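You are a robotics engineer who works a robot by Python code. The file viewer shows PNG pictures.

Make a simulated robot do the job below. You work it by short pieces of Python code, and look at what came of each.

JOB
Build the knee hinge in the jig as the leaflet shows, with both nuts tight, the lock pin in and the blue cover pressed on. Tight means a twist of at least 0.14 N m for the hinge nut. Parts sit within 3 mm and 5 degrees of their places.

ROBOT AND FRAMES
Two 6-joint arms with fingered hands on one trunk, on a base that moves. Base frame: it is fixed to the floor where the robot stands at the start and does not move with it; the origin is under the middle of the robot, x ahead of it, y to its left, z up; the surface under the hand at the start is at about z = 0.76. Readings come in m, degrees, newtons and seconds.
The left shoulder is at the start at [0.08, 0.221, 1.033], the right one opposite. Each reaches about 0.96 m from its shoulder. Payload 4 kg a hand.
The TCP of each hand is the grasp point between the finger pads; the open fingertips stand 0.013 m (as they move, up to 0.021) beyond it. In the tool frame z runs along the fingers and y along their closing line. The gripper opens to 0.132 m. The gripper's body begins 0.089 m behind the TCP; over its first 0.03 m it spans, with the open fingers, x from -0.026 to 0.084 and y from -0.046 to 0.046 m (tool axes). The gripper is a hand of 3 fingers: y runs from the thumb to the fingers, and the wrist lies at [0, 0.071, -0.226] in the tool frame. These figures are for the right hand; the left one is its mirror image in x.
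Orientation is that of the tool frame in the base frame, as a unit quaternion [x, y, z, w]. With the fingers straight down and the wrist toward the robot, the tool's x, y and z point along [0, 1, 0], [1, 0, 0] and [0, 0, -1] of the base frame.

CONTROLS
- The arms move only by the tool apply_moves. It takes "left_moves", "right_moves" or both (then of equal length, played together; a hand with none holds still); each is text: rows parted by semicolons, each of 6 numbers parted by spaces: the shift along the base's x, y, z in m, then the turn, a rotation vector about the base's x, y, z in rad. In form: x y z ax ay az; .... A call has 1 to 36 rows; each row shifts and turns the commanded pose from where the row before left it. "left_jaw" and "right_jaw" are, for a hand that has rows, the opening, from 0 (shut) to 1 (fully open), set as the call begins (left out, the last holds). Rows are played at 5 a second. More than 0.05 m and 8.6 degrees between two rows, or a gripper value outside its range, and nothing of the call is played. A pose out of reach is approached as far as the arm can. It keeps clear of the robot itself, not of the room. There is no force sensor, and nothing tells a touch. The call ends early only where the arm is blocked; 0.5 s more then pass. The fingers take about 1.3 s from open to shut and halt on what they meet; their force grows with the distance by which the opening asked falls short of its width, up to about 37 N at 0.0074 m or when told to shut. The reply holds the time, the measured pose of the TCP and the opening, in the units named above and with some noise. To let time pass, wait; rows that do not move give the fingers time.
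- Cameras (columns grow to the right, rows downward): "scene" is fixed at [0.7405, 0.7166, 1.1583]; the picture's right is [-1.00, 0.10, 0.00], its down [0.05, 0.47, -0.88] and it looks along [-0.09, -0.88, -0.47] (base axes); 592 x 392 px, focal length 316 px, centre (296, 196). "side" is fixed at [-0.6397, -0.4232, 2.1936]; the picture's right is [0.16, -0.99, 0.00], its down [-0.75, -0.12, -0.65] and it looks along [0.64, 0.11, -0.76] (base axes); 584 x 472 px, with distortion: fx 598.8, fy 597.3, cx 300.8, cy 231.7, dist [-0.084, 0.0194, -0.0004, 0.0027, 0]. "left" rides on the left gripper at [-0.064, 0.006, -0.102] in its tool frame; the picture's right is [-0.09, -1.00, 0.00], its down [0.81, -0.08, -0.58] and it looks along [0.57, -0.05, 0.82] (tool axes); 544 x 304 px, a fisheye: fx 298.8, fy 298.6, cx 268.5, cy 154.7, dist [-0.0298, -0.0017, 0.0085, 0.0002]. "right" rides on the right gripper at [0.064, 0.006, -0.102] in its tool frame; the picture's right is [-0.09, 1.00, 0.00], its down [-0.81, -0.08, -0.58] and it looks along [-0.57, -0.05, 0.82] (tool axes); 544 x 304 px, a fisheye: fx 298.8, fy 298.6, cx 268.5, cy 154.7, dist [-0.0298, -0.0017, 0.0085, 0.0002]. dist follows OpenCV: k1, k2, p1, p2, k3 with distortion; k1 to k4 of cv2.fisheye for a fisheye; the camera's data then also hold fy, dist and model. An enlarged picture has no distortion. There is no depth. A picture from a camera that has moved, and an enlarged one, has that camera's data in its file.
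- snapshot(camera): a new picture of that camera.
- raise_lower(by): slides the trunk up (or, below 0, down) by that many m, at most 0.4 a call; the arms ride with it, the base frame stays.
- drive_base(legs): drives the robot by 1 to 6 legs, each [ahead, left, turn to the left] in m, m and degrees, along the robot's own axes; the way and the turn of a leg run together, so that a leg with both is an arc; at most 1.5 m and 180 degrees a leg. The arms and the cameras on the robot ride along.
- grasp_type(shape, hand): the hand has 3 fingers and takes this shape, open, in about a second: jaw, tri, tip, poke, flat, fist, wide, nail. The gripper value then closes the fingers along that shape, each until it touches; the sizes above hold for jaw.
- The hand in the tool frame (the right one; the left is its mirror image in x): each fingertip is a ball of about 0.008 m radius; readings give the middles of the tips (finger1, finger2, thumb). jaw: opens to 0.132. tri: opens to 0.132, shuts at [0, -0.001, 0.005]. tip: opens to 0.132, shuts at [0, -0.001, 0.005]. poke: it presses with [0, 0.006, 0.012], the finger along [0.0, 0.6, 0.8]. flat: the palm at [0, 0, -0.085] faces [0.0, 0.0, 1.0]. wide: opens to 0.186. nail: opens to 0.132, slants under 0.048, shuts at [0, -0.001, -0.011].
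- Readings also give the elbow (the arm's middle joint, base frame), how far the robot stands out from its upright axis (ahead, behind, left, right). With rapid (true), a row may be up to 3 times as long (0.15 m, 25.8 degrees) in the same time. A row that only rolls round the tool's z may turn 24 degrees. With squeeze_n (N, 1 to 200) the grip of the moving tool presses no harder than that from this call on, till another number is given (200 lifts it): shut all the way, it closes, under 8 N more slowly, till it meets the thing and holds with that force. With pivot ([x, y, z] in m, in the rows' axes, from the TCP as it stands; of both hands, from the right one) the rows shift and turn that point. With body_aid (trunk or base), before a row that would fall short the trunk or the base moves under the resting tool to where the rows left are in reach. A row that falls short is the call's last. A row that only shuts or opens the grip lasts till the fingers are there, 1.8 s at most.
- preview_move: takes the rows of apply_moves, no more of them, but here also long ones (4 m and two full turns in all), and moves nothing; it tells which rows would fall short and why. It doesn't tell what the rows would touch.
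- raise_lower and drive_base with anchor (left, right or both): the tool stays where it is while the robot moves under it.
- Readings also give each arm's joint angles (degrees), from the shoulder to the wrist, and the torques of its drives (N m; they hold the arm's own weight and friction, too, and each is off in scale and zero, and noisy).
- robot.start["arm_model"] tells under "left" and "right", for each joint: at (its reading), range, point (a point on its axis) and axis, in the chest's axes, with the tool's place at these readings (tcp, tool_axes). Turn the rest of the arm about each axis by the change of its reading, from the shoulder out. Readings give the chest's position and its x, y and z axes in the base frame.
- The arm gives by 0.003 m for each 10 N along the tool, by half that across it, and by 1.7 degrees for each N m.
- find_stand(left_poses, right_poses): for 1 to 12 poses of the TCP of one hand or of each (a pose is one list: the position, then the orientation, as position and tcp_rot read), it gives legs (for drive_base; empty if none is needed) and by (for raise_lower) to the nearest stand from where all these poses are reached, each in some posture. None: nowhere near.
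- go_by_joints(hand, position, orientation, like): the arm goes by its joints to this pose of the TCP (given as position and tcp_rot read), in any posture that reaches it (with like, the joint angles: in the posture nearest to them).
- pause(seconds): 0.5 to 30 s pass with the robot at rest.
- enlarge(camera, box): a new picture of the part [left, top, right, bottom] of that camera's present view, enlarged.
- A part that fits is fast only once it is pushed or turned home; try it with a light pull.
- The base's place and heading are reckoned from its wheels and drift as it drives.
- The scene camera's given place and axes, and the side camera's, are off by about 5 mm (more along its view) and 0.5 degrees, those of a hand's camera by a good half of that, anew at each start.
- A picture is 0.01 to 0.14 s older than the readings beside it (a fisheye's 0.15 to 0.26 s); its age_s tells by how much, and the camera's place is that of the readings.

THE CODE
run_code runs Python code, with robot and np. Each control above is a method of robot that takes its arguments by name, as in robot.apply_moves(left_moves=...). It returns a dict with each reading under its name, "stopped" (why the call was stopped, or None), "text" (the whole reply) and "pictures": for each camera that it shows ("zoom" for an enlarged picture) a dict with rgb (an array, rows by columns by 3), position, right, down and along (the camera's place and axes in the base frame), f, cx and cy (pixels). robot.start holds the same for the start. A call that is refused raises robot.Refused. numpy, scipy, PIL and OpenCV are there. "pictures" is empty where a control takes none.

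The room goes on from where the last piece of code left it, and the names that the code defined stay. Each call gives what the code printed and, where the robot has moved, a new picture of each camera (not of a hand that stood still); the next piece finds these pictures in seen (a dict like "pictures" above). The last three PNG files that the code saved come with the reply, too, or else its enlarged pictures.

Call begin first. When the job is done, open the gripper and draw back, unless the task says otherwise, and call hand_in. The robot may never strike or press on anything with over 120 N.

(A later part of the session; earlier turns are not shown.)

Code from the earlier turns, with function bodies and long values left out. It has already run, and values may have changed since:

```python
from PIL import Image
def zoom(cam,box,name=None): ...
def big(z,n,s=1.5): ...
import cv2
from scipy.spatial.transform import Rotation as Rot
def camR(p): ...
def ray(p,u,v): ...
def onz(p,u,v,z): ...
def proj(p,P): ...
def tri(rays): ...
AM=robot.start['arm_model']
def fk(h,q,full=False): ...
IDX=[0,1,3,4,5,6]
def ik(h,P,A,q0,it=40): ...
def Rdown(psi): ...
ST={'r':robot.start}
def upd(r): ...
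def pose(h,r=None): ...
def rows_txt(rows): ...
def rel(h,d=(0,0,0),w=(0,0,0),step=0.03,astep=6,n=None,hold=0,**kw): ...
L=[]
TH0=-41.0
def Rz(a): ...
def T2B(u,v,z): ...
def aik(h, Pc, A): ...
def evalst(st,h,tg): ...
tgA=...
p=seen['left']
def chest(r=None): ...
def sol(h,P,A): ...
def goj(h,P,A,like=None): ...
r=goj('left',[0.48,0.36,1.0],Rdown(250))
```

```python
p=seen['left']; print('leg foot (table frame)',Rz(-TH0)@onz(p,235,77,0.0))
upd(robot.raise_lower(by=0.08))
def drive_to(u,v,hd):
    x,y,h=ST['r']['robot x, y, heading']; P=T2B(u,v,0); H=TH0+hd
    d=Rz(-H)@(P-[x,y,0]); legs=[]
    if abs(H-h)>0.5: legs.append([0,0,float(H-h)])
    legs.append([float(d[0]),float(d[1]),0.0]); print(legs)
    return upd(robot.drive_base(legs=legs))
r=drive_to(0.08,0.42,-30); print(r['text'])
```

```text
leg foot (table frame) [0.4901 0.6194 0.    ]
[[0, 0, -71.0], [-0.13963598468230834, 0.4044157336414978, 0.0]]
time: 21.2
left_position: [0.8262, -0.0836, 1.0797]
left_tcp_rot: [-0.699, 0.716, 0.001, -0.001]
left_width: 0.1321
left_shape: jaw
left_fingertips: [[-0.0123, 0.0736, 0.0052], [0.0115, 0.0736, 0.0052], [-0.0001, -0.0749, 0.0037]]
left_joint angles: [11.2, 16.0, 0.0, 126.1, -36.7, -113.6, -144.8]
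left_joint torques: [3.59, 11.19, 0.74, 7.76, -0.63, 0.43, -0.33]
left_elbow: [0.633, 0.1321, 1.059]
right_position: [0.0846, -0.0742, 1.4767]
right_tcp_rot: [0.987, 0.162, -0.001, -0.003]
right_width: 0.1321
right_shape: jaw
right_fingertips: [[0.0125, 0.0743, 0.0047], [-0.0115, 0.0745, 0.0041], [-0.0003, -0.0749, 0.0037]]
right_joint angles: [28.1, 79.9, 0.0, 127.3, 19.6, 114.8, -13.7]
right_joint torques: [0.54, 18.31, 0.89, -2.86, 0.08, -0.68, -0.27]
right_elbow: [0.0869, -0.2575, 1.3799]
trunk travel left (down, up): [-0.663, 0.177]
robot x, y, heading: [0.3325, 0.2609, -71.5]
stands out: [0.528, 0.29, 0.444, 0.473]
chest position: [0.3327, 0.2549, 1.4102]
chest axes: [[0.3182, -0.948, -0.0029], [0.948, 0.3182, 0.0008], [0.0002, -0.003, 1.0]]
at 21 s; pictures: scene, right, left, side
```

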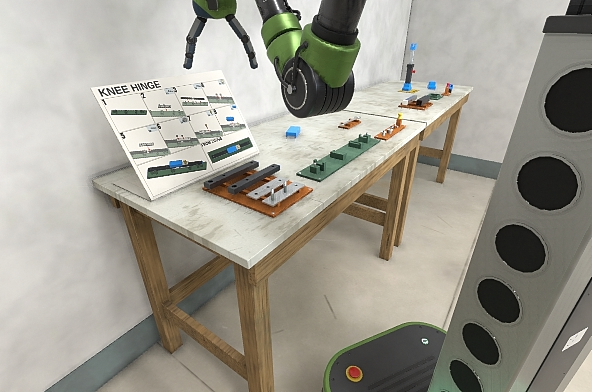

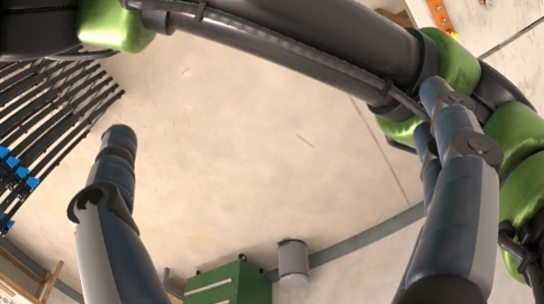

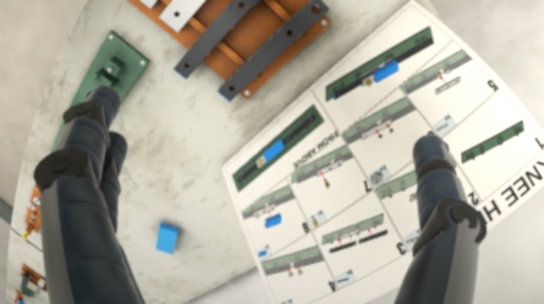

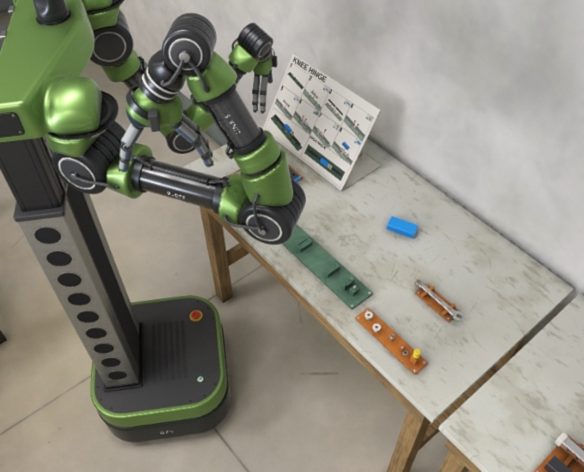

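```python
a=zoom('left',[220,90,400,220]);b=zoom('left',[310,10,490,130]);c=zoom('left',[240,170,420,300])
print({k:v for k,v in a.items() if k!='rgb'},a['rgb'].shape)
for z,n in zip((a,b,c),('l1.png','l2.png','l3.png')): big(z['rgb'][::-1,::-1].copy(),n,2.2)
```

```text
{'position': array([ 0.8237, -0.0195,  1.1813]), 'right': array([ 0.9976,  0.0691, -0.0015]), 'down': array([ 0.0574, -0.8162,  0.575 ]), 'along': array([ 0.0385, -0.5737, -0.8181]), 'f': 836.9, 'cx': 139.2, 'cy': 270.9, 'age_s': 0.173} (544, 544, 3)
at 21 s; pictures: l1.png, l2.png, l3.png
```

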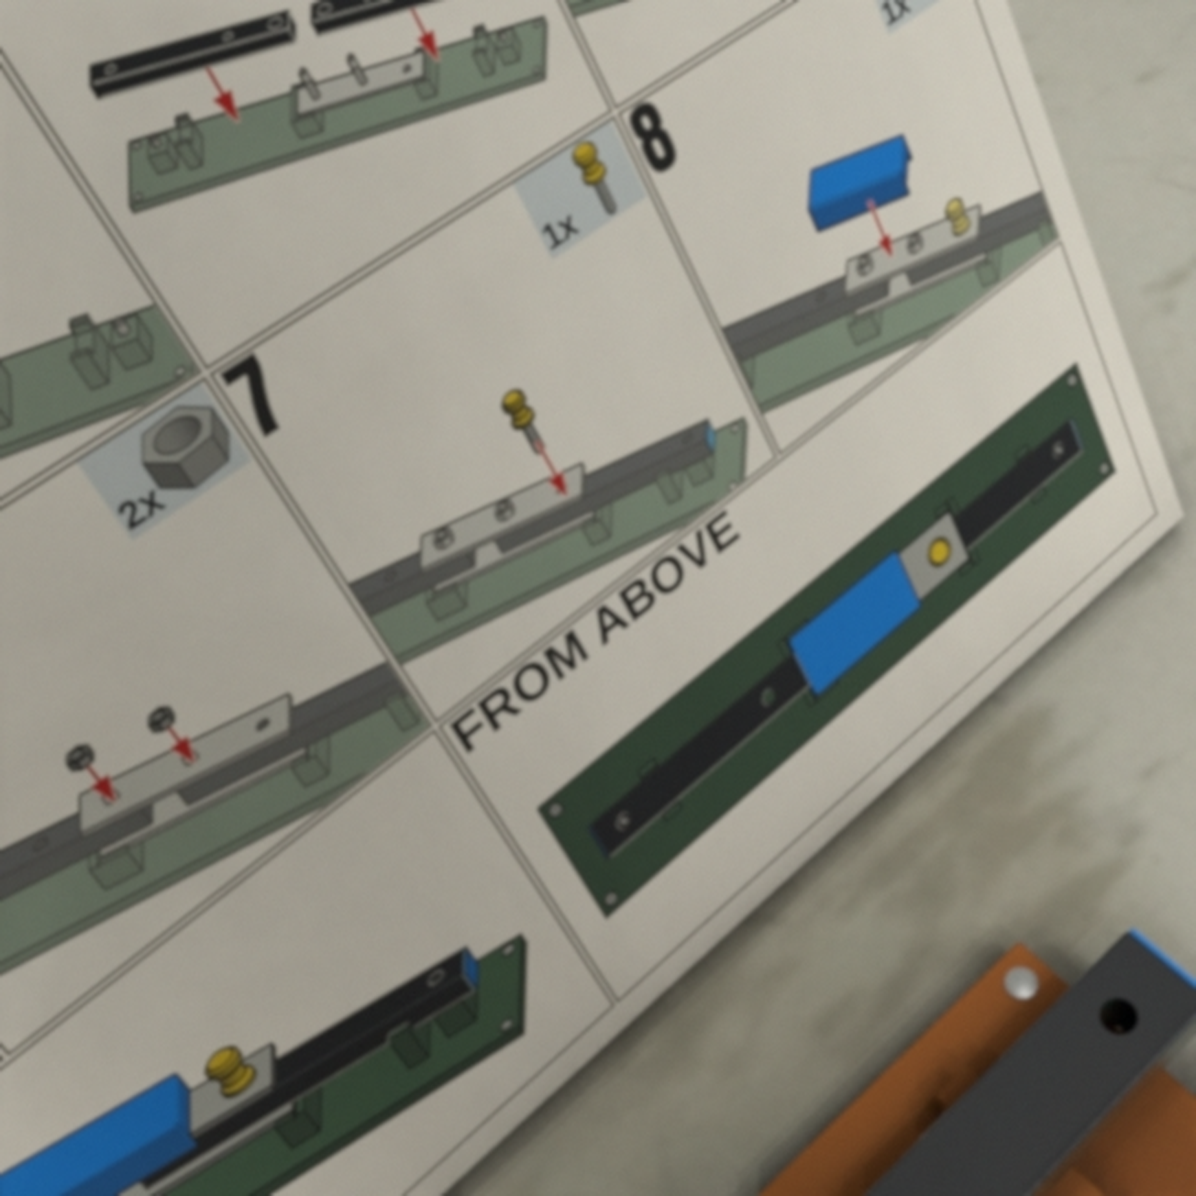

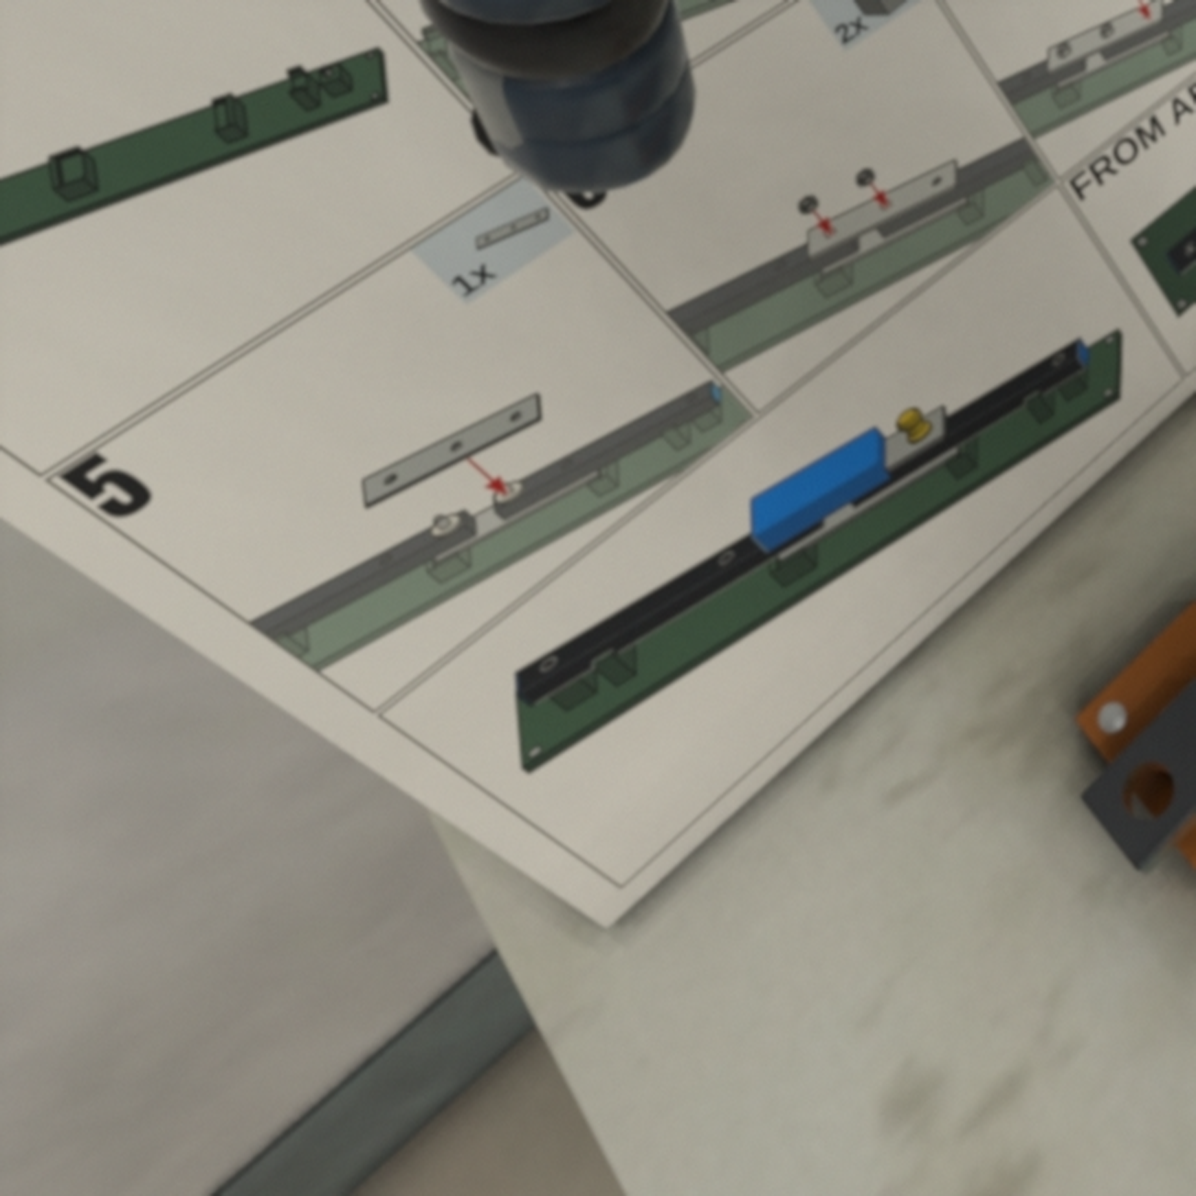

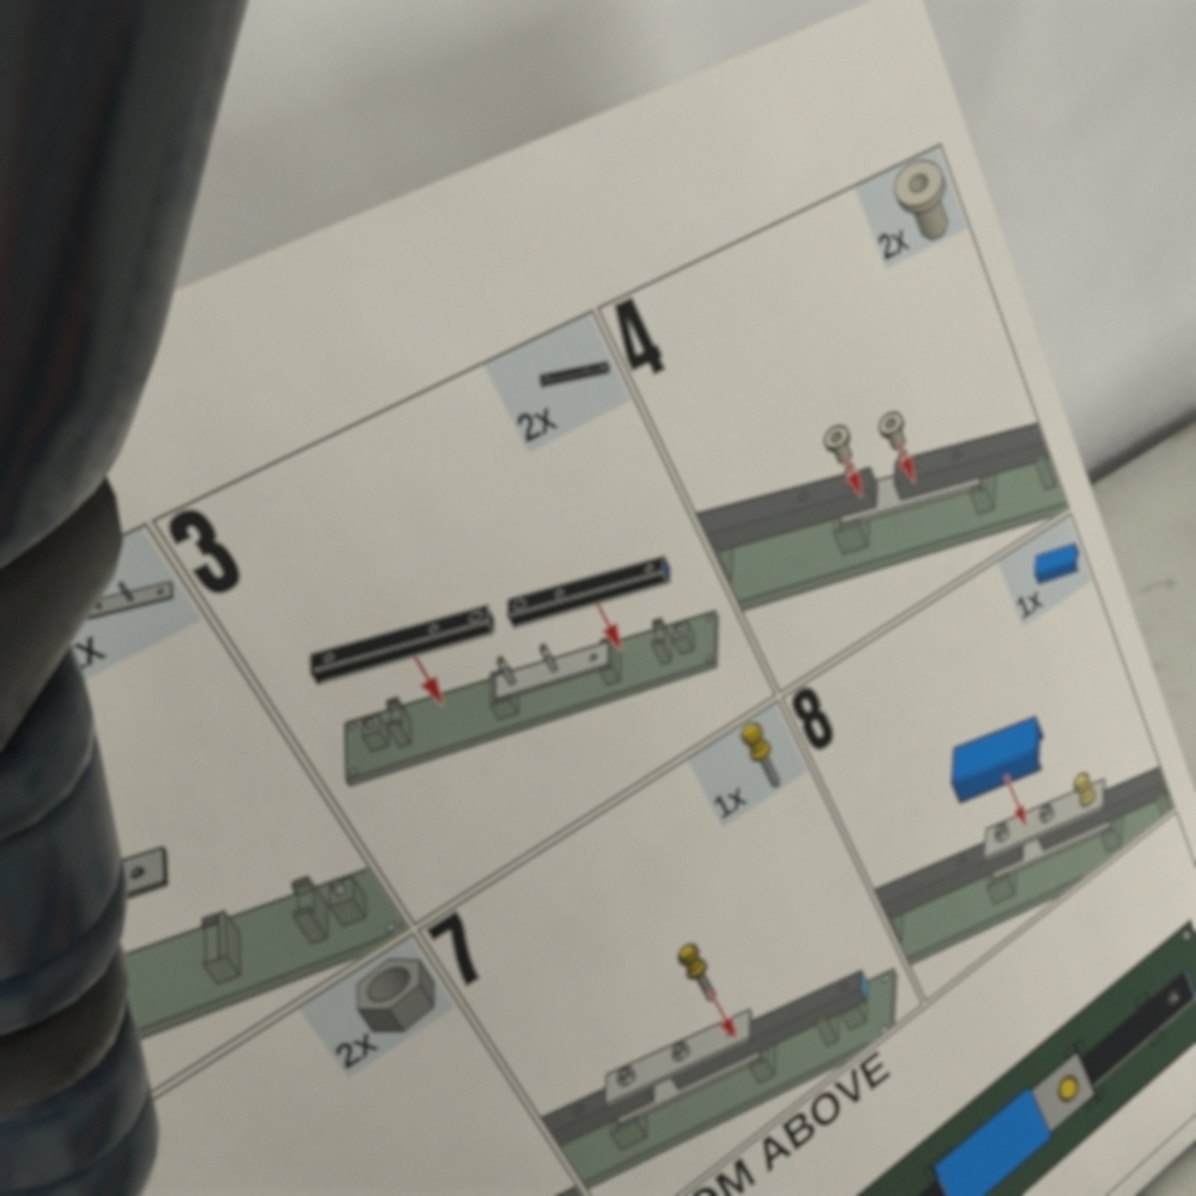

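```python
RT=Rz(TH0)
def tpose(h,r=None):
    P,A=pose(h,r); return RT.T@P,RT.T@A
def yaw(A): return np.degrees(np.arctan2(A[1,1],A[0,1]))%360
def tilt(A): return np.degrees(np.arccos(-A[2,2]))
def show(h):
    P,A=tpose(h); r=ST['r']
    print(h,'P',P,'psi %.2f'%yaw(A),'z-axis',A[:,2].round(4),'w',r[h+'_width'],'q',r[h+'_joint angles'],'t',r['time'])
def mv(h,P=None,A=None,step=0.03,astep=6,hold=0,n=None,**kw):
    # absolute move in the table frame, from the measured pose
    P0,A0=tpose(h)
    d=np.zeros(3) if P is None else np.array(P,float)-P0
    w=np.zeros(3) if A is None else Rot.from_matrix(A@A0.T).as_rotvec()
    return rel(h,RT@d,RT@w,step=step,astep=astep,hold=hold,n=n,**kw)
def tr(h,d=(0,0,0),w=(0,0,0),**kw): return rel(h,RT@np.array(d,float),RT@np.radians(np.array(w,float)),**kw)
def tsol(h,P,A):
    b=sol(h,RT@np.array(P,float),RT@A); 
    if b is None: return None
    c,C=chest(); return b[0].round(),round(b[1]),(RT.T@(c+C@b[2][3])).round(2)
show('left')
print(tsol('left',[0.58,0.47,0.92],Rdown(180)))
mv('left',[0.58,0.47,0.98],Rdown(200)); show('left')
r=mv('left',[0.58,0.47,0.92],Rdown(180)); show('left'); print(r['text'])
```

```text
left P [0.6784 0.4789 1.0797] psi 219.62 z-axis [-0.0022 -0.0018 -1.    ] w 0.1321 q [11.2, 16.0, 0.0, 126.1, -36.7, -113.6, -144.8] t 21.2
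(array([  10.,  -15.,    0.,  130.,  -13.,  -77., -161.]), 11, array([0.2 , 0.59, 1.04]))
left P [0.5785 0.4713 0.9801] psi 200.22 z-axis [ 0.0044  0.0009 -1.    ] w 0.1321 q [5.7, -9.7, 0.0, 135.9, -27.2, -94.6, -145.1] t 22.7
left P [0.582  0.4699 0.9198] psi 180.03 z-axis [-0.0081  0.0015 -1.    ] w 0.1321 q [10.1, -15.2, 0.0, 129.8, -13.1, -77.0, -161.1] t 24.0
time: 24.0
left_position: [0.7475, -0.0272, 0.9198]
left_tcp_rot: [-0.415, 0.91, 0.004, -0.001]
left_width: 0.1321
left_shape: jaw
left_fingertips: [[-0.0123, 0.0736, 0.0052], [0.0115, 0.0736, 0.0052], [-0.0001, -0.0749, 0.0037]]
left_joint angles: [10.1, -15.2, 0.0, 129.8, -13.1, -77.0, -161.1]
left_joint torques: [3.17, 3.59, 0.74, 9.54, -0.6, 0.51, -0.31]
left_elbow: [0.5387, 0.3064, 1.04]
right_position: [0.0837, -0.0735, 1.4774]
right_tcp_rot: [0.987, 0.161, -0.001, -0.003]
right_width: 0.1321
right_shape: jaw
right_fingertips: [[0.0125, 0.0743, 0.0047], [-0.0115, 0.0745, 0.0041], [-0.0003, -0.0749, 0.0037]]
right_joint angles: [28.0, 79.8, 0.0, 127.2, 19.5, 114.9, -13.6]
right_joint torques: [-0.55, 17.0, 0.93, -3.27, 0.04, -0.48, -0.16]
right_elbow: [0.0857, -0.2581, 1.3791]
left joints allow a turn about the tool's z of: [10.0, -70.0]
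trunk travel left (down, up): [-0.663, 0.177]
robot x, y, heading: [0.3325, 0.2609, -71.6]
stands out: [0.497, 0.29, 0.381, 0.472]
chest position: [0.3325, 0.2552, 1.4107]
chest axes: [[0.3181, -0.948, -0.0018], [0.948, 0.3181, 0.0006], [0.0, -0.0019, 1.0]]
at 24 s; pictures: scene, left, side
```

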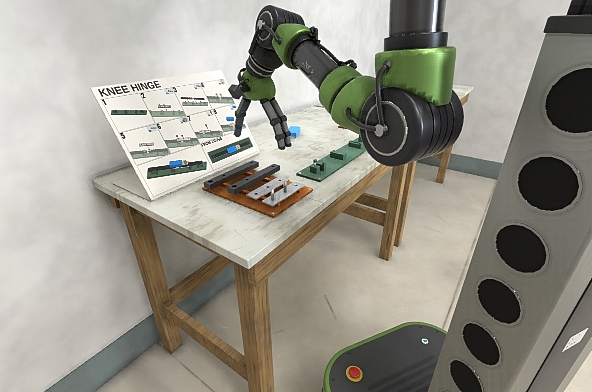

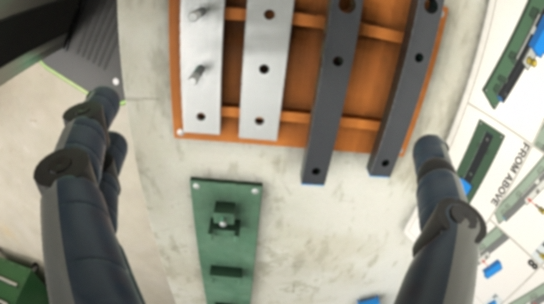

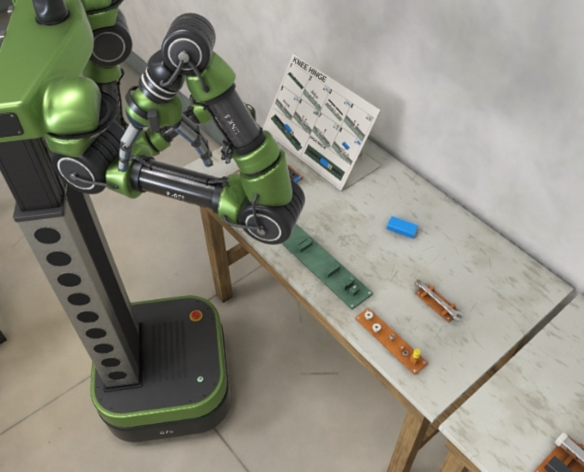

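```python
from scipy.optimize import least_squares
from scipy import ndimage as ndi
CAL={'left':np.zeros(6),'right':np.zeros(6),'scene':np.zeros(6),'side':np.zeros(6)}
def toT(p,cam,cal=None):
    cal=CAL[cam] if cal is None else cal
    R=RT.T@camR(p); o=RT.T@np.array(p['position'],float)
    o=o+R@cal[3:6]; R=R@Rot.from_rotvec(cal[:3]).as_matrix()
    q=dict(p); q.update(position=o,right=R[:,0],down=R[:,1],along=R[:,2],cam=cam,raw=p); return q
def reT(q): return toT(q['raw'],q['cam'])
def snap(cam): return toT(robot.snapshot(camera=cam)['pictures'][cam],cam)
def look(cam,P,half=0.02,base=None,minpx=20):
    base=base or snap(cam); P=np.array(P,float)
    H,W=base['rgb'].shape[:2]
    if (P-base['position'])@base['along']<0.02: return None
    pts=proj(base,[P+half*np.array(s) for s in [(1,1,0),(1,-1,0),(-1,1,0),(-1,-1,0)]]); c=proj(base,P)[0]
    if not(2<c[0]<W-2 and 2<c[1]<H-2): return None
    hw=max(minpx,np.abs(pts-c).max())
    box=[max(0,c[0]-hw),max(0,c[1]-hw),min(W,c[0]+hw),min(H,c[1]+hw)]
    return toT(zoom(cam,box),cam)
def ortho(p,C,half,res=1e-4,hv=None):
    hv=hv or half
    nu,nv=int(round(2*half/res)),int(round(2*hv/res))
    uu=C[0]+half-(np.arange(nu)+0.5)*res; vv=C[1]+hv-(np.arange(nv)+0.5)*res
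    U,V=np.meshgrid(uu,vv,indexing='ij'); P=np.c_[U.ravel(),V.ravel(),np.full(U.size,C[2])]
    px=proj(p,P).astype(np.float32)-PXO
    return cv2.remap(p['rgb'],px[:,0].reshape(nu,nv),px[:,1].reshape(nu,nv),cv2.INTER_CUBIC)
PXO=np.float32(0.0)
def samp(p,P,img=None):
    px=proj(p,P)-PXO; img=p['rgb'].astype(float) if img is None else img
    if img.ndim==2: return ndi.map_coordinates(img,[px[:,1],px[:,0]],order=1,mode='nearest')
    return np.stack([ndi.map_coordinates(img[...,k],[px[:,1],px[:,0]],order=1,mode='nearest') for k in range(3)],-1)
def circ(p,C,r,search=0.004,band=0.0007,sign=0,arc=None,fixr=False):
    # circle of radius about r in the plane z=C[2]; returns centre, radius, rms, share of inliers
    img=cv2.GaussianBlur(p['rgb'].astype(np.float32),(0,0),1.0); C=np.array(C,float)
    th=np.radians(np.arange(0,360,4) if arc is None else np.arange(arc[0],arc[1],4)); D=np.c_[np.cos(th),np.sin(th),0*th]
    def edge(a,b):
        return np.linalg.norm(a-b,axis=-1) if sign==0 else sign*(a-b).sum(-1)
    if search>0:
        g=np.arange(-search,search+1e-9,0.00025); G=np.array([(x,y,0) for x in g for y in g])+C; Ds=D[::3]
        a=samp(p,(G[:,None]+Ds[None]*(r+0.0004)).reshape(-1,3),img);b=samp(p,(G[:,None]+Ds[None]*(r-0.0004)).reshape(-1,3),img)
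        e=edge(a,b).reshape(len(G),-1); C=G[np.argmax((np.sign(e)*np.sqrt(np.abs(e))).mean(1))]
    for it in range(3):
        rr=r+np.linspace(-band,band,41); 
        s=samp(p,(C+D[:,None]*rr[None,:,None]).reshape(-1,3),img).reshape(len(th),len(rr),3)
        e=edge(s[:,4:],s[:,:-4]); k=e.argmax(1); w=e.max(1); ok=(k>0)&(k<e.shape[1]-1)&(w>0.25*np.median(w))
        if ok.sum()<8: return None
        E=(C+D*rr[2:-2][k][:,None])[ok,:2]
        f=least_squares(lambda x:(np.linalg.norm(E-x[:2]*1e-3,axis=1)-(r if fixr else x[2]*1e-3))*1e3,[C[0]*1e3,C[1]*1e3,r*1e3],loss='cauchy',f_scale=0.08)
        C=np.r_[f.x[:2]*1e-3,C[2]]
        if not fixr: r=f.x[2]*1e-3
    return C,r,np.median(np.abs(f.fun)),(np.abs(f.fun)<0.15).sum()/len(th)
def draw_circ(im,C0,half,res,C,r,hv=None,col=(255,0,0)):
    hv=hv or half
    cv2.circle(im,(int(((C0[1]+hv-C[1])/res-0.5)*16),int(((C0[0]+half-C[0])/res-0.5)*16)),int(r/res*16),col,1,cv2.LINE_AA,4)
def grid(im,C,half,res,hv=None,st=0.01):
    hv=hv or half; im=im.copy()
    for u in np.arange(np.ceil((C[0]-half)/st)*st,C[0]+half,st):
        y=int((C[0]+half-u)/res); cv2.line(im,(0,y),(12,y),(255,0,0),1); cv2.putText(im,'%.0f'%(u*1e3),(14,y+4),0,0.4,(255,0,0),1)
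    for v in np.arange(np.ceil((C[1]-hv)/st)*st,C[1]+hv,st):
        x=int((C[1]+hv-v)/res); cv2.line(im,(x,0),(x,12),(255,0,0),1); cv2.putText(im,'%.0f'%(v*1e3),(x-12,24),0,0.4,(255,0,0),1)
    return im
def save(im,n): Image.fromarray(np.ascontiguousarray(im)).save(n)
mv('left',[0.60,0.52,0.92],Rdown(180)); show('left')
b=snap('left'); print(b['rgb'].shape)
C=[0.6,0.44,0.79]
save(grid(ortho(b,C,0.14,3e-4,0.16),C,0.14,3e-4,0.16,0.02),'l1.png')
z=look('left',[0.58,0.47,0.79],0.012,b); print({k:v for k,v in z.items() if k in('f','cx','cy')},z['rgb'].shape); save(z['rgb'],'l2.png')
```

```text
left P [0.5986 0.5194 0.9207] psi 179.41 z-axis [ 0.0054 -0.0025 -1.    ] w 0.1321 q [21.8, -15.0, 0.0, 129.8, -5.3, -74.7, -172.3] t 25.0
(304, 544, 3)
{'f': 2029.3, 'cx': 470.3, 'cy': 616.8} (544, 544, 3)
at 25 s; pictures: scene, left, side, l1.png, l2.png
```

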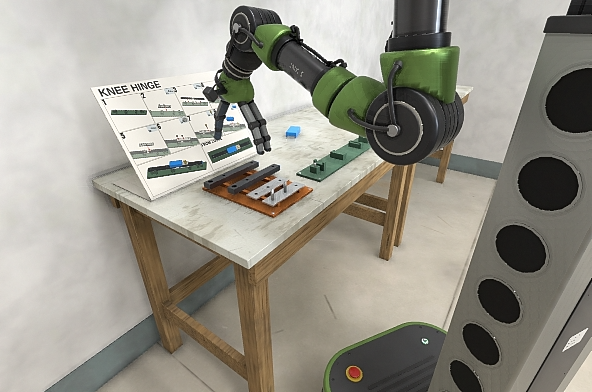

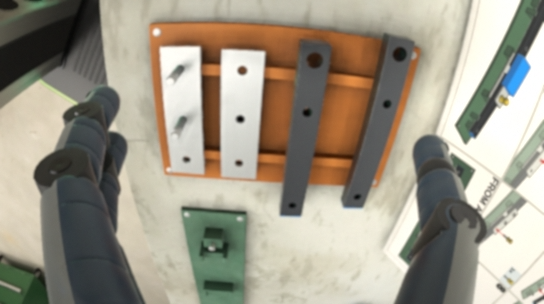

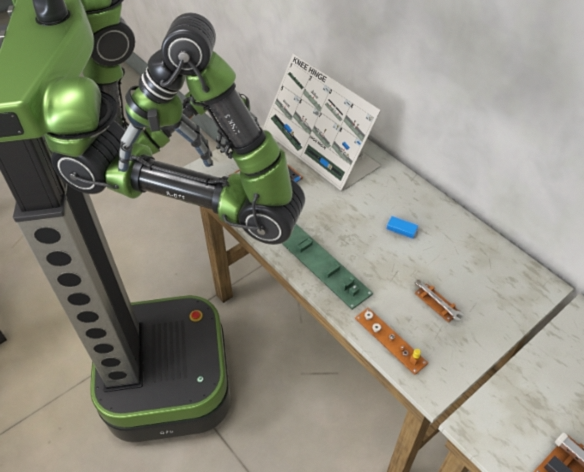

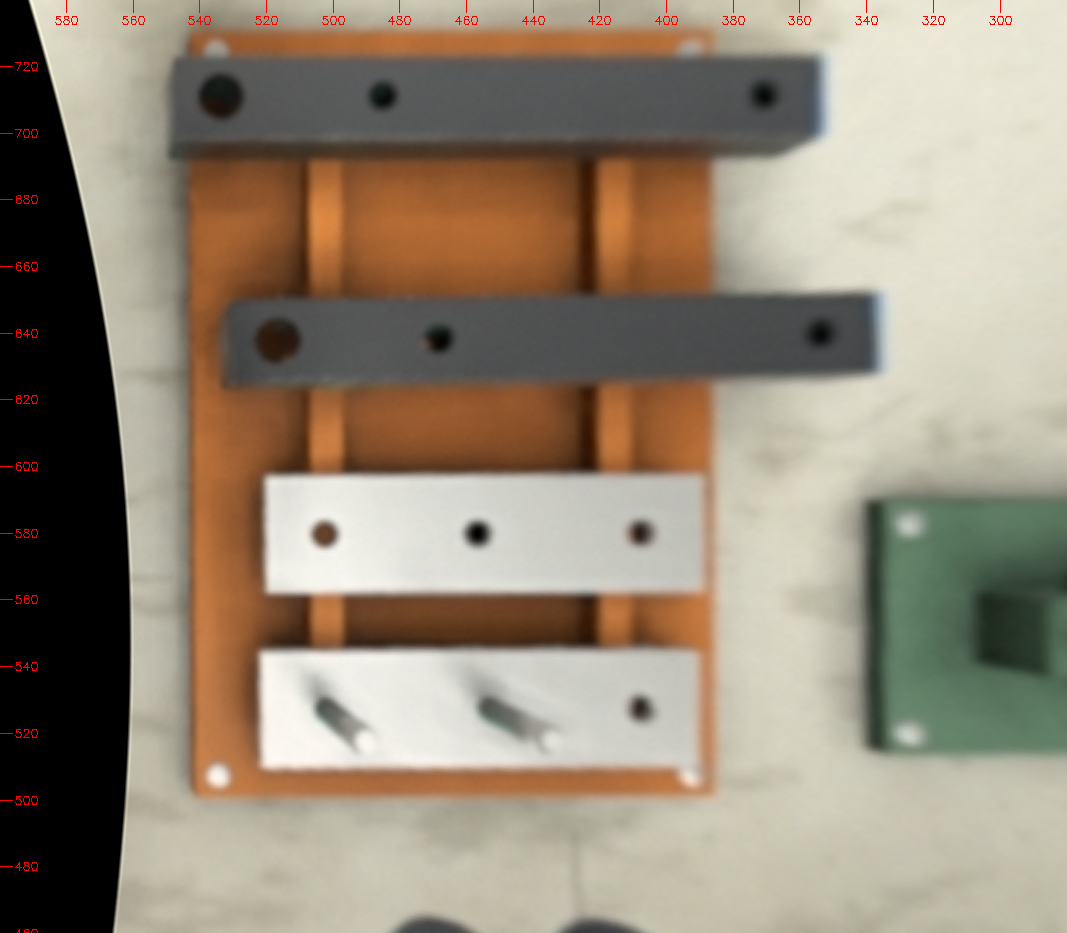

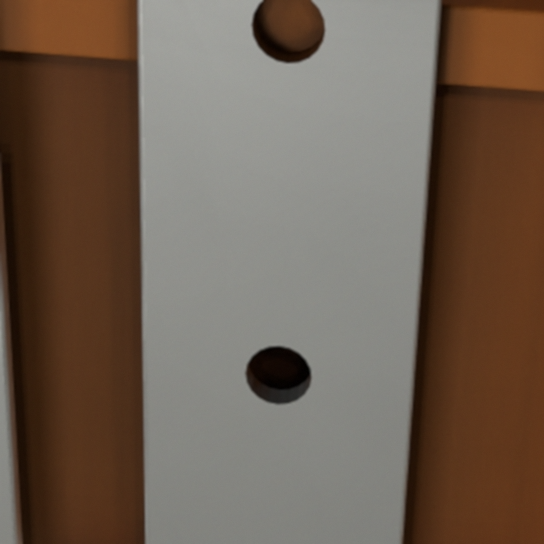

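```python
def chk(h,P,A,frm=None,q=None):
    P0,A0=frm or tpose(h); q=np.array(ST['r'][h+'_joint angles'] if q is None else q,float); c,C=chest()
    w=Rot.from_matrix(A@A0.T).as_rotvec(); n=max(2,int(np.degrees(np.linalg.norm(w))/8)+1,int(np.linalg.norm(np.array(P)-P0)/0.04)+1); m=999;ez=9
    for s in np.linspace(0,1,n+1)[1:]:
        Pi=P0+(np.array(P)-P0)*s; Ai=Rot.from_rotvec(w*s).as_matrix()@A0
        q,e,mg,pts=ik(h,C.T@(RT@Pi-c),C.T@RT@Ai,q)
        if e>1e-3: return -99,q,0
        m=min(m,mg); ez=min(ez,(c+C@pts[3])[2])
    return round(m,1),q.round(1),round(ez,3)
def Rtool(psi,ax=0,ay=0): return Rdown(psi)@Rot.from_euler('xy',[ax,ay],degrees=True).as_matrix()
def aim(h,C,A,dist,off=(0,0)):
    # TCP that puts C on the camera's axis at this distance
    sx=-1 if h=='left' else 1
    cp=np.array([0.064*sx,0.006,-0.102]); al=np.array([-0.573*sx,-0.054,0.818])
    return np.array(C)-A@(cp+al*dist)+np.r_[off,0]
FE={'TP1':([0.580,0.5025,0.79],0.0043),'TP2':([0.580,0.4565,0.79],0.0043),'TP3':([0.580,0.4075,0.79],0.0043),'SP3':([0.5275,0.4075,0.79],0.0043),
'B1a':([0.636,0.5205,0.803],0.0063),'B1b':([0.636,0.475,0.803],0.004),'B1c':([0.638,0.367,0.803],0.004),'B2a':([0.704,0.536,0.803],0.0063),'B2b':([0.704,0.490,0.803],0.004),'B2c':([0.704,0.383,0.803],0.004)}
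OBS=[]
def observe(cam,names,FE=FE,search=0.004,tag=None):
    b=snap(cam); out=[]
    for n in names:
        C,r=FE[n][:2]
        z=look(cam,C,0.012,b)
        if z is None: continue
        if abs(((np.array(C)-z['position'])/np.linalg.norm(np.array(C)-z['position']))[2])<0.55: continue
        out.append((n,z,tag))
    return out
plan=[(190,0,-20,0.22,(0,0)),(190,0,-30,0.20,(0,0)),(200,-15,-10,0.26,(0,0)),(215,0,0,0.26,(0,0)),(240,0,-15,0.23,(0,0)),(270,0,-20,0.22,(0,0)),(270,-20,-20,0.25,(0,0)),(230,15,-25,0.24,(0,0))]
P0=tpose('left');q=None
for psi,ax,ay,dist,off in plan:
    A=Rtool(psi,ax,ay); P=aim('left',[0.6,0.45,0.79],A,dist,off)
    m,q,ez=chk('left',P,A,P0,q); P0=(P,A); print(P,A[:,2].round(2),m,q,ez)
```

```text
[0.5887 0.4802 0.8845] [-0.06  0.34 -0.94] 8.9 [  -1.9   -8.7    0.   115.3  -38.9  -85.4 -149.4] 1.034
[0.593  0.462  0.8686] [-0.09  0.49 -0.87] 23.7 [  -8.2   -3.3    0.   104.5  -47.3  -89.7 -147.4] 1.034
[0.5975 0.518  0.9121] [-0.3   0.07 -0.95] 16.9 [  16.1   -2.1    0.   116.9  -21.9  -98.1 -154.3] 1.034
[0.5447 0.515  0.9007] [ 0.  0. -1.] 17.1 [   9.   -20.1    0.   129.9  -32.5  -85.8 -128.2] 1.034
[0.5594 0.466  0.8908] [-0.22  0.13 -0.97] -0.8 [  -0.5   -1.6    0.   110.2  -45.2 -115.8 -112.5] 1.034
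[0.5683 0.4441 0.8845] [-0.34  0.   -0.94] -18.5 [   4.2    7.6    0.    97.4  -39.4 -133.5  -91.6] 1.037
[0.5593 0.478  0.91  ] [-0.32 -0.34 -0.88] -18.5 [  19.4    2.4    0.   109.7  -22.2 -133.3  -94.8] 1.038
[0.5579 0.4447 0.902 ] [-0.15  0.46 -0.88] -16.9 [ -13.6    1.3    0.   102.6  -61.6 -114.6 -121.6] 1.037
at 25 s; pictures: none, as the robot has not moved
```

```python
OBS=[]
OBS+=observe('left',FE,tag=0)
mv('left',[0.58,0.49,0.92],Rdown(190))
upd(robot.raise_lower(by=0.1)); show('left')
plan=[(190,0,-28,0.21,(0,0)),(195,-18,-10,0.25,(0,0)),(195,15,-10,0.25,(0,0)),(215,0,0,0.25,(0,0)),(240,0,-15,0.23,(0,0)),(270,0,-12,0.23,(0,0)),(290,0,0,0.24,(0,0)),(250,-15,0,0.26,(0,0)),(220,15,-20,0.24,(0,0)),(190,0,0,0.24,(0,0))]
for k,(psi,ax,ay,dist,off) in enumerate(plan):
    A=Rtool(psi,ax,ay); P=aim('left',[0.6,0.45,0.79],A,dist,off)
    m,q,ez=chk('left',P,A); print(P,m,q,ez)
    if m<3 or P[2]<0.872: continue
    r=mv('left',P,A); upd(robot.pause(seconds=0.5))
    if r['stopped']: break
    OBS+=observe('left',FE,tag=k+1)
print(len(OBS))
```

```text
left P [0.5798 0.4906 1.0196] psi 190.08 z-axis [ 0.0026  0.0012 -1.    ] w 0.1321 q [11.6, -16.2, 0.0, 130.5, -18.7, -78.4, -153.2] t 27.8
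[0.5918 0.4658 0.8781] 23.1 [  -7.2   -4.1    0.    90.8  -47.1  -78.2 -136.2] 1.134
[0.608 0.515 0.902] 19.0 [  16.9   -1.9    0.    98.4  -18.9  -81.6 -153. ] 1.133
[0.5515 0.5004 0.8994] 22.4 [  -5.7  -24.8    0.   111.5  -52.4  -62.1 -118.7] 1.133
[0.5484 0.5106 0.8925] 34.7 [   8.5  -20.6    0.   112.2  -34.8  -70.9 -117.6] 1.145
[0.5594 0.466  0.8908] 11.3 [  -0.5   -2.6    0.    94.6  -41.2 -103.7 -100.5] 1.133
[0.5516 0.4436 0.8884] -3.6 [   1.2    0.6    0.    91.3  -33.4 -118.6  -74.4] 1.134
[0.5333 0.4183 0.8843] -9.1 [  -4.9   -3.     0.    95.4  -26.2 -124.1  -43.3] 1.133
[0.5273 0.4987 0.899 ] 13.2 [ 15.1 -17.    0.  112.5 -25.  -93.1 -96.6] 1.133
[0.5514 0.4595 0.8991] 17.9 [ -14.7   -6.8    0.    95.5  -56.9  -96.5 -108.2] 1.132
[0.5804 0.5212 0.8843] 19.9 [  18.2  -19.3    0.   109.9  -17.5  -54.1 -152.1] 1.135
90
at 45 s; pictures: scene, right, left, side, 153_zoom.png, 154_zoom.png, 155_zoom.png
```

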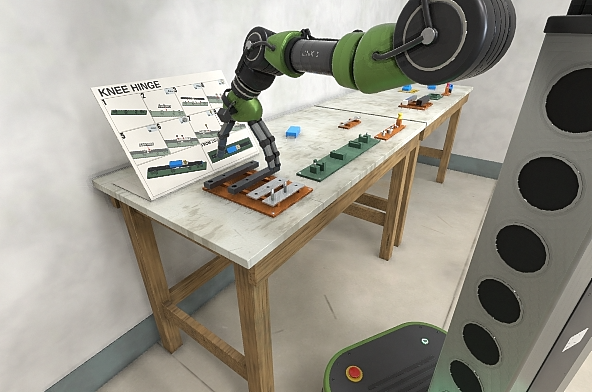

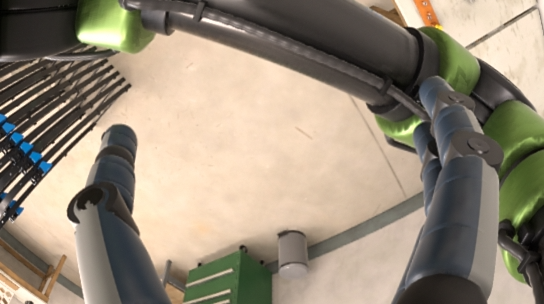

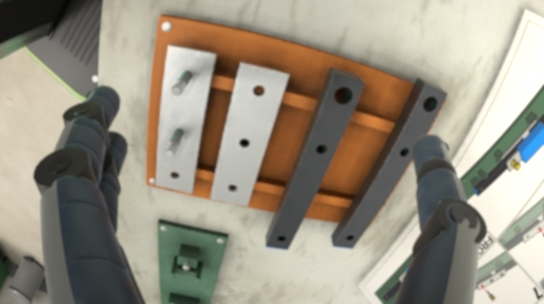

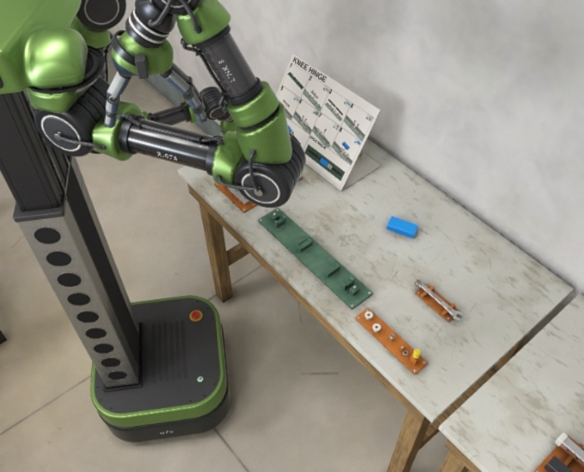

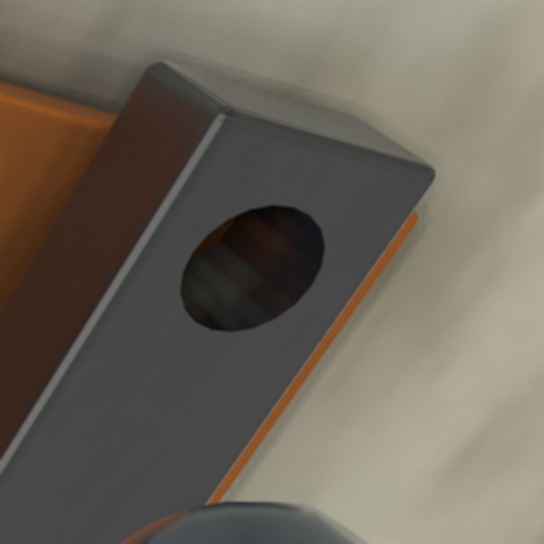

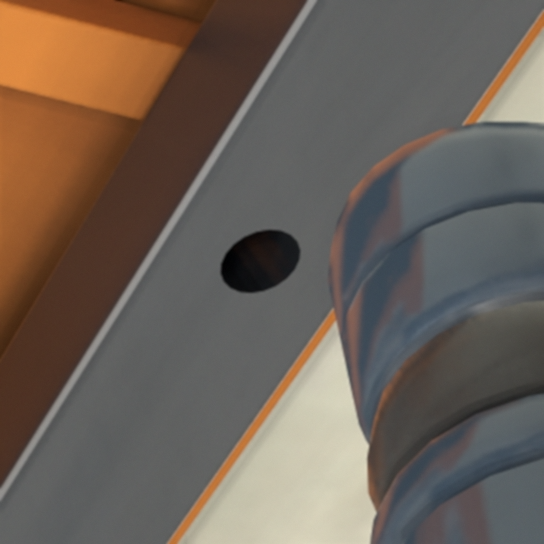

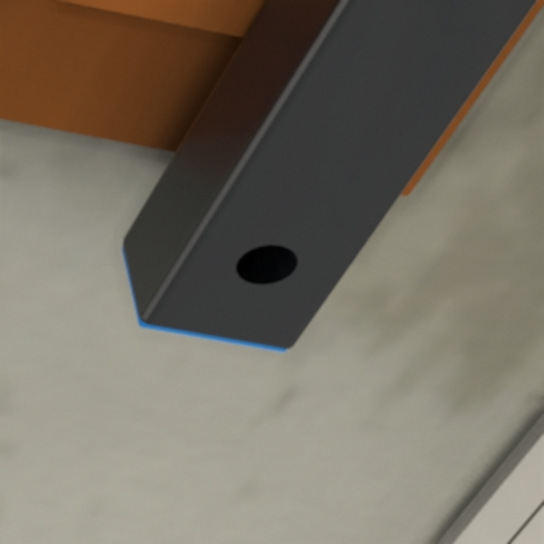

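```python
def detect(OBS,FE,search=0.004,minin=0.6):
    out=[]
    for n,z,tag in OBS:
        z=reT(z); C,r=FE[n][:2]; sg=FE[n][2] if len(FE[n])>2 else 1
        c=circ(z,C,r,search=search,sign=sg)
        if c is None or c[3]<minin or abs(c[1]-r)>0.0006: continue
        out.append((n,z,proj(z,c[0])[0],c[1],tag))
    return out
def bundle(D,FE,cam,fitcal=True,verbose=True):
    names=sorted({d[0] for d in D})
    def res(x):
        cal=x[:6] if fitcal else CAL[cam]; out=[]
        for n,z,px,r,tag in D:
            P=x[6+3*names.index(n):][:3]; q=toT(z['raw'],z['cam'],cal if z['cam']==cam else None); o,d=ray(q,*px)
            out.append(((P-o)-d*((P-o)@d))*1e3)
        return np.r_[np.concatenate(out),(x[:6]-(0 if fitcal else CAL[cam]))/np.r_[[0.005]*3,[0.003]*3]*0.1]
    x0=np.r_[CAL[cam],np.concatenate([FE[n][0] for n in names])]
    f=least_squares(res,x0,loss='soft_l1',f_scale=0.2,x_scale=1e-3)
    e=f.fun[:-6].reshape(-1,3)
    if verbose:
        print('cal rot deg',np.degrees(f.x[:3]),'t mm',f.x[3:6]*1e3,'rms mm',np.sqrt((e**2).sum(1).mean()))
        for t in sorted({d[4] for d in D},key=str):
            i=[k for k,d in enumerate(D) if d[4]==t]; print('  view',t,len(i),'mean',e[i].mean(0).round(2),'sd',e[i].std(0).round(2))
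    pts={n:f.x[6+3*i:][:3] for i,n in enumerate(names)}
    rad={n:np.median([d[3] for d in D if d[0]==n]) for n in names}
    return f.x[:6],pts,rad
D=detect(OBS,FE); print(len(D))
cal,pts,rad=bundle(D,FE,'left'); CAL['left']=cal
for n in pts: FE[n]=(pts[n],FE[n][1])
D=detect(OBS,FE,search=0.0015); print(len(D))
cal,pts,rad=bundle(D,FE,'left'); CAL['left']=cal
for n in pts: FE[n]=(pts[n],rad[n]); print(n,pts[n]*1e3,'dia %.2f'%(rad[n]*2e3))
```

```text
84
cal rot deg [-0.3567 -0.5727  0.3577] t mm [ 1.3762 -4.1259 -0.8571] rms mm 0.8744324812559053
  view 0 10 mean [-0.43 -0.07  0.02] sd [0.16 0.11 0.1 ]
  view 1 6 mean [1.11 0.37 0.03] sd [0.14 0.26 0.35]
  view 10 10 mean [ 0.46 -0.26  0.32] sd [0.07 0.11 0.15]
  view 2 9 mean [ 0.22 -0.53  0.32] sd [0.23 0.25 0.23]
  view 3 10 mean [ 0.18  0.97 -0.27] sd [0.15 0.14 0.18]
  view 4 9 mean [-0.18  1.05 -0.68] sd [0.13 0.14 0.26]
  view 5 10 mean [-0.68  0.05 -0.37] sd [0.2  0.06 0.28]
  view 8 10 mean [0.32 0.04 0.2 ] sd [0.22 0.17 0.19]
  view 9 10 mean [-0.3  -0.63 -0.02] sd [0.21 0.32 0.14]
83
cal rot deg [-0.469  -0.687   0.2321] t mm [ 2.0037 -4.7859 -2.6482] rms mm 0.9139454546525704
  view 0 10 mean [-0.36 -0.16  0.09] sd [0.18 0.11 0.13]
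  view 1 9 mean [1.08 0.3  0.17] sd [0.26 0.23 0.39]
  view 10 10 mean [ 0.39 -0.29  0.3 ] sd [0.09 0.14 0.16]
  view 2 8 mean [ 0.13 -0.54  0.35] sd [0.21 0.32 0.26]
  view 3 10 mean [ 0.12  0.95 -0.32] sd [0.2  0.16 0.16]
  view 4 9 mean [-0.18  1.05 -0.7 ] sd [0.12 0.15 0.27]
  view 5 8 mean [-0.69  0.06 -0.39] sd [0.26 0.06 0.34]
  view 8 9 mean [0.38 0.08 0.19] sd [0.24 0.22 0.23]
  view 9 10 mean [-0.34 -0.7  -0.08] sd [0.17 0.3  0.17]
B1a [636.6697 520.137  792.8313] dia 13.74
B1b [636.5979 472.4524 793.8359] dia 8.73
B1c [637.7998 358.3598 793.9348] dia 8.75
B2a [708.7653 536.507  793.2308] dia 13.72
B2b [708.2895 488.8916 794.216 ] dia 8.68
B2c [708.269  375.4212 794.6638] dia 8.69
SP3 [522.5128 402.8063 781.1631] dia 8.89
TP1 [578.087  502.4308 781.2779] dia 8.72
TP2 [577.9161 454.2917 781.2306] dia 8.74
TP3 [577.7354 402.8251 781.1978] dia 8.80
at 45 s; pictures: none, as the robot has not moved
```

```python
def shifted(z,x,c):
    # camera moved by a rigid motion (rotvec x[:3] about c, shift x[3:]) in the table frame
    R=Rot.from_rotvec(x[:3]).as_matrix(); q=dict(z)
    q.update(position=c+R@(z['position']-c)+x[3:6],right=R@z['right'],down=R@z['down'],along=R@z['along']); return q
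def sfm(D,FE,sr=0.004,stt=0.001,c=None,so=0.04,verbose=True,fixed=()):
    names=sorted({d[0] for d in D}); tags=sorted({d[4] for d in D},key=str); nv=len(tags)
    R0=[ray(reT(d[1]),*d[2]) for d in D]; O=np.array([r[0] for r in R0]); Dd=np.array([r[1] for r in R0])
    ti=np.array([tags.index(d[4]) for d in D]); ni=np.array([names.index(d[0]) for d in D])
    P0=np.array([FE[n][0] for n in names],float); c=P0.mean(0) if c is None else c
    cc=np.array([O[ti==k].mean(0)*0.4+c*0.6 for k in range(nv)]); wf=np.array([1e5 if n in fixed else 1.0 for n in names])
    def res(x):
        X=x[:6*nv].reshape(nv,6); P=x[6*nv:].reshape(-1,3); R=Rot.from_rotvec(X[ti,:3])
        o=cc[ti]+R.apply(O-cc[ti])+X[ti,3:]; d=R.apply(Dd); w=P[ni]-o
        e=(w-d*(w*d).sum(1)[:,None])*1e3/so
        return np.r_[e.ravel(),(X/np.r_[[sr]*3,[stt]*3]).ravel(),((P-P0)*wf[:,None]*10).ravel()]
    f=least_squares(res,np.r_[np.zeros(6*nv),P0.ravel()],loss='soft_l1',f_scale=2.0,x_scale=1e-3)
    X=f.x[:6*nv].reshape(nv,6); P=f.x[6*nv:].reshape(-1,3); e=f.fun[:3*len(D)].reshape(-1,3)*so
    if verbose:
        print('rms mm',np.sqrt((e**2).sum(1).mean()),'median',np.median(np.linalg.norm(e,axis=1)))
        for k,t in enumerate(tags): print('  ',t,(ti==k).sum(),'rot deg',np.degrees(X[k,:3]).round(2),'t mm',(X[k,3:]*1e3).round(2))
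    return {n:P[i] for i,n in enumerate(names)},{t:(X[k],cc[k]) for k,t in enumerate(tags)}
pts,X=sfm(D,FE)
for n in pts: print(n,pts[n]*1e3)
dist=lambda a,b:round(np.linalg.norm(pts[a]-pts[b])*1e3,2)
print([dist(*k) for k in [('TP1','TP2'),('TP2','TP3'),('B1a','B1b'),('B1b','B1c'),('B2a','B2b'),('B2b','B2c')]])
```

```text
rms mm 0.014325290411429409 median 0.008836472770780925
   0 10 rot deg [-0.11 -0.16  0.12] t mm [-1.06  0.31  0.62]
   1 9 rot deg [ 0.01 -0.46 -0.23] t mm [0.23 0.22 0.04]
   10 10 rot deg [-0.04 -0.15  0.13] t mm [-0.14 -0.43  0.11]
   2 8 rot deg [ 0.11 -0.09 -0.29] t mm [ 0.23 -0.47  1.2 ]
   3 10 rot deg [-0.09 -0.15  0.2 ] t mm [-0.25  0.68 -0.98]
   4 9 rot deg [0.12 0.3  0.12] t mm [-0.1   0.79 -0.27]
   5 8 rot deg [ 0.    0.43 -0.14] t mm [ 0.31 -0.19 -1.06]
   8 9 rot deg [-0.04  0.68 -0.06] t mm [1.5  0.05 0.61]
   9 10 rot deg [-0.01 -0.02  0.1 ] t mm [-0.56 -0.97 -0.28]
B1a [636.3206 520.1621 792.6863]
B1b [636.6689 472.1673 793.2448]
B1c [637.4913 358.7554 794.5624]
B2a [709.0721 536.4002 792.2758]
B2b [708.8957 488.3972 792.8455]
B2c [708.4628 374.9712 794.1789]
SP3 [522.5011 403.2591 782.1432]
TP1 [577.9501 502.215  780.7486]
TP2 [577.7467 454.2206 781.3855]
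TP3 [577.5507 403.1391 781.9781]
[np.float64(48.0), np.float64(51.09), np.float64(48.0), np.float64(113.42), np.float64(48.01), np.float64(113.43)]
at 45 s; pictures: none, as the robot has not moved
```

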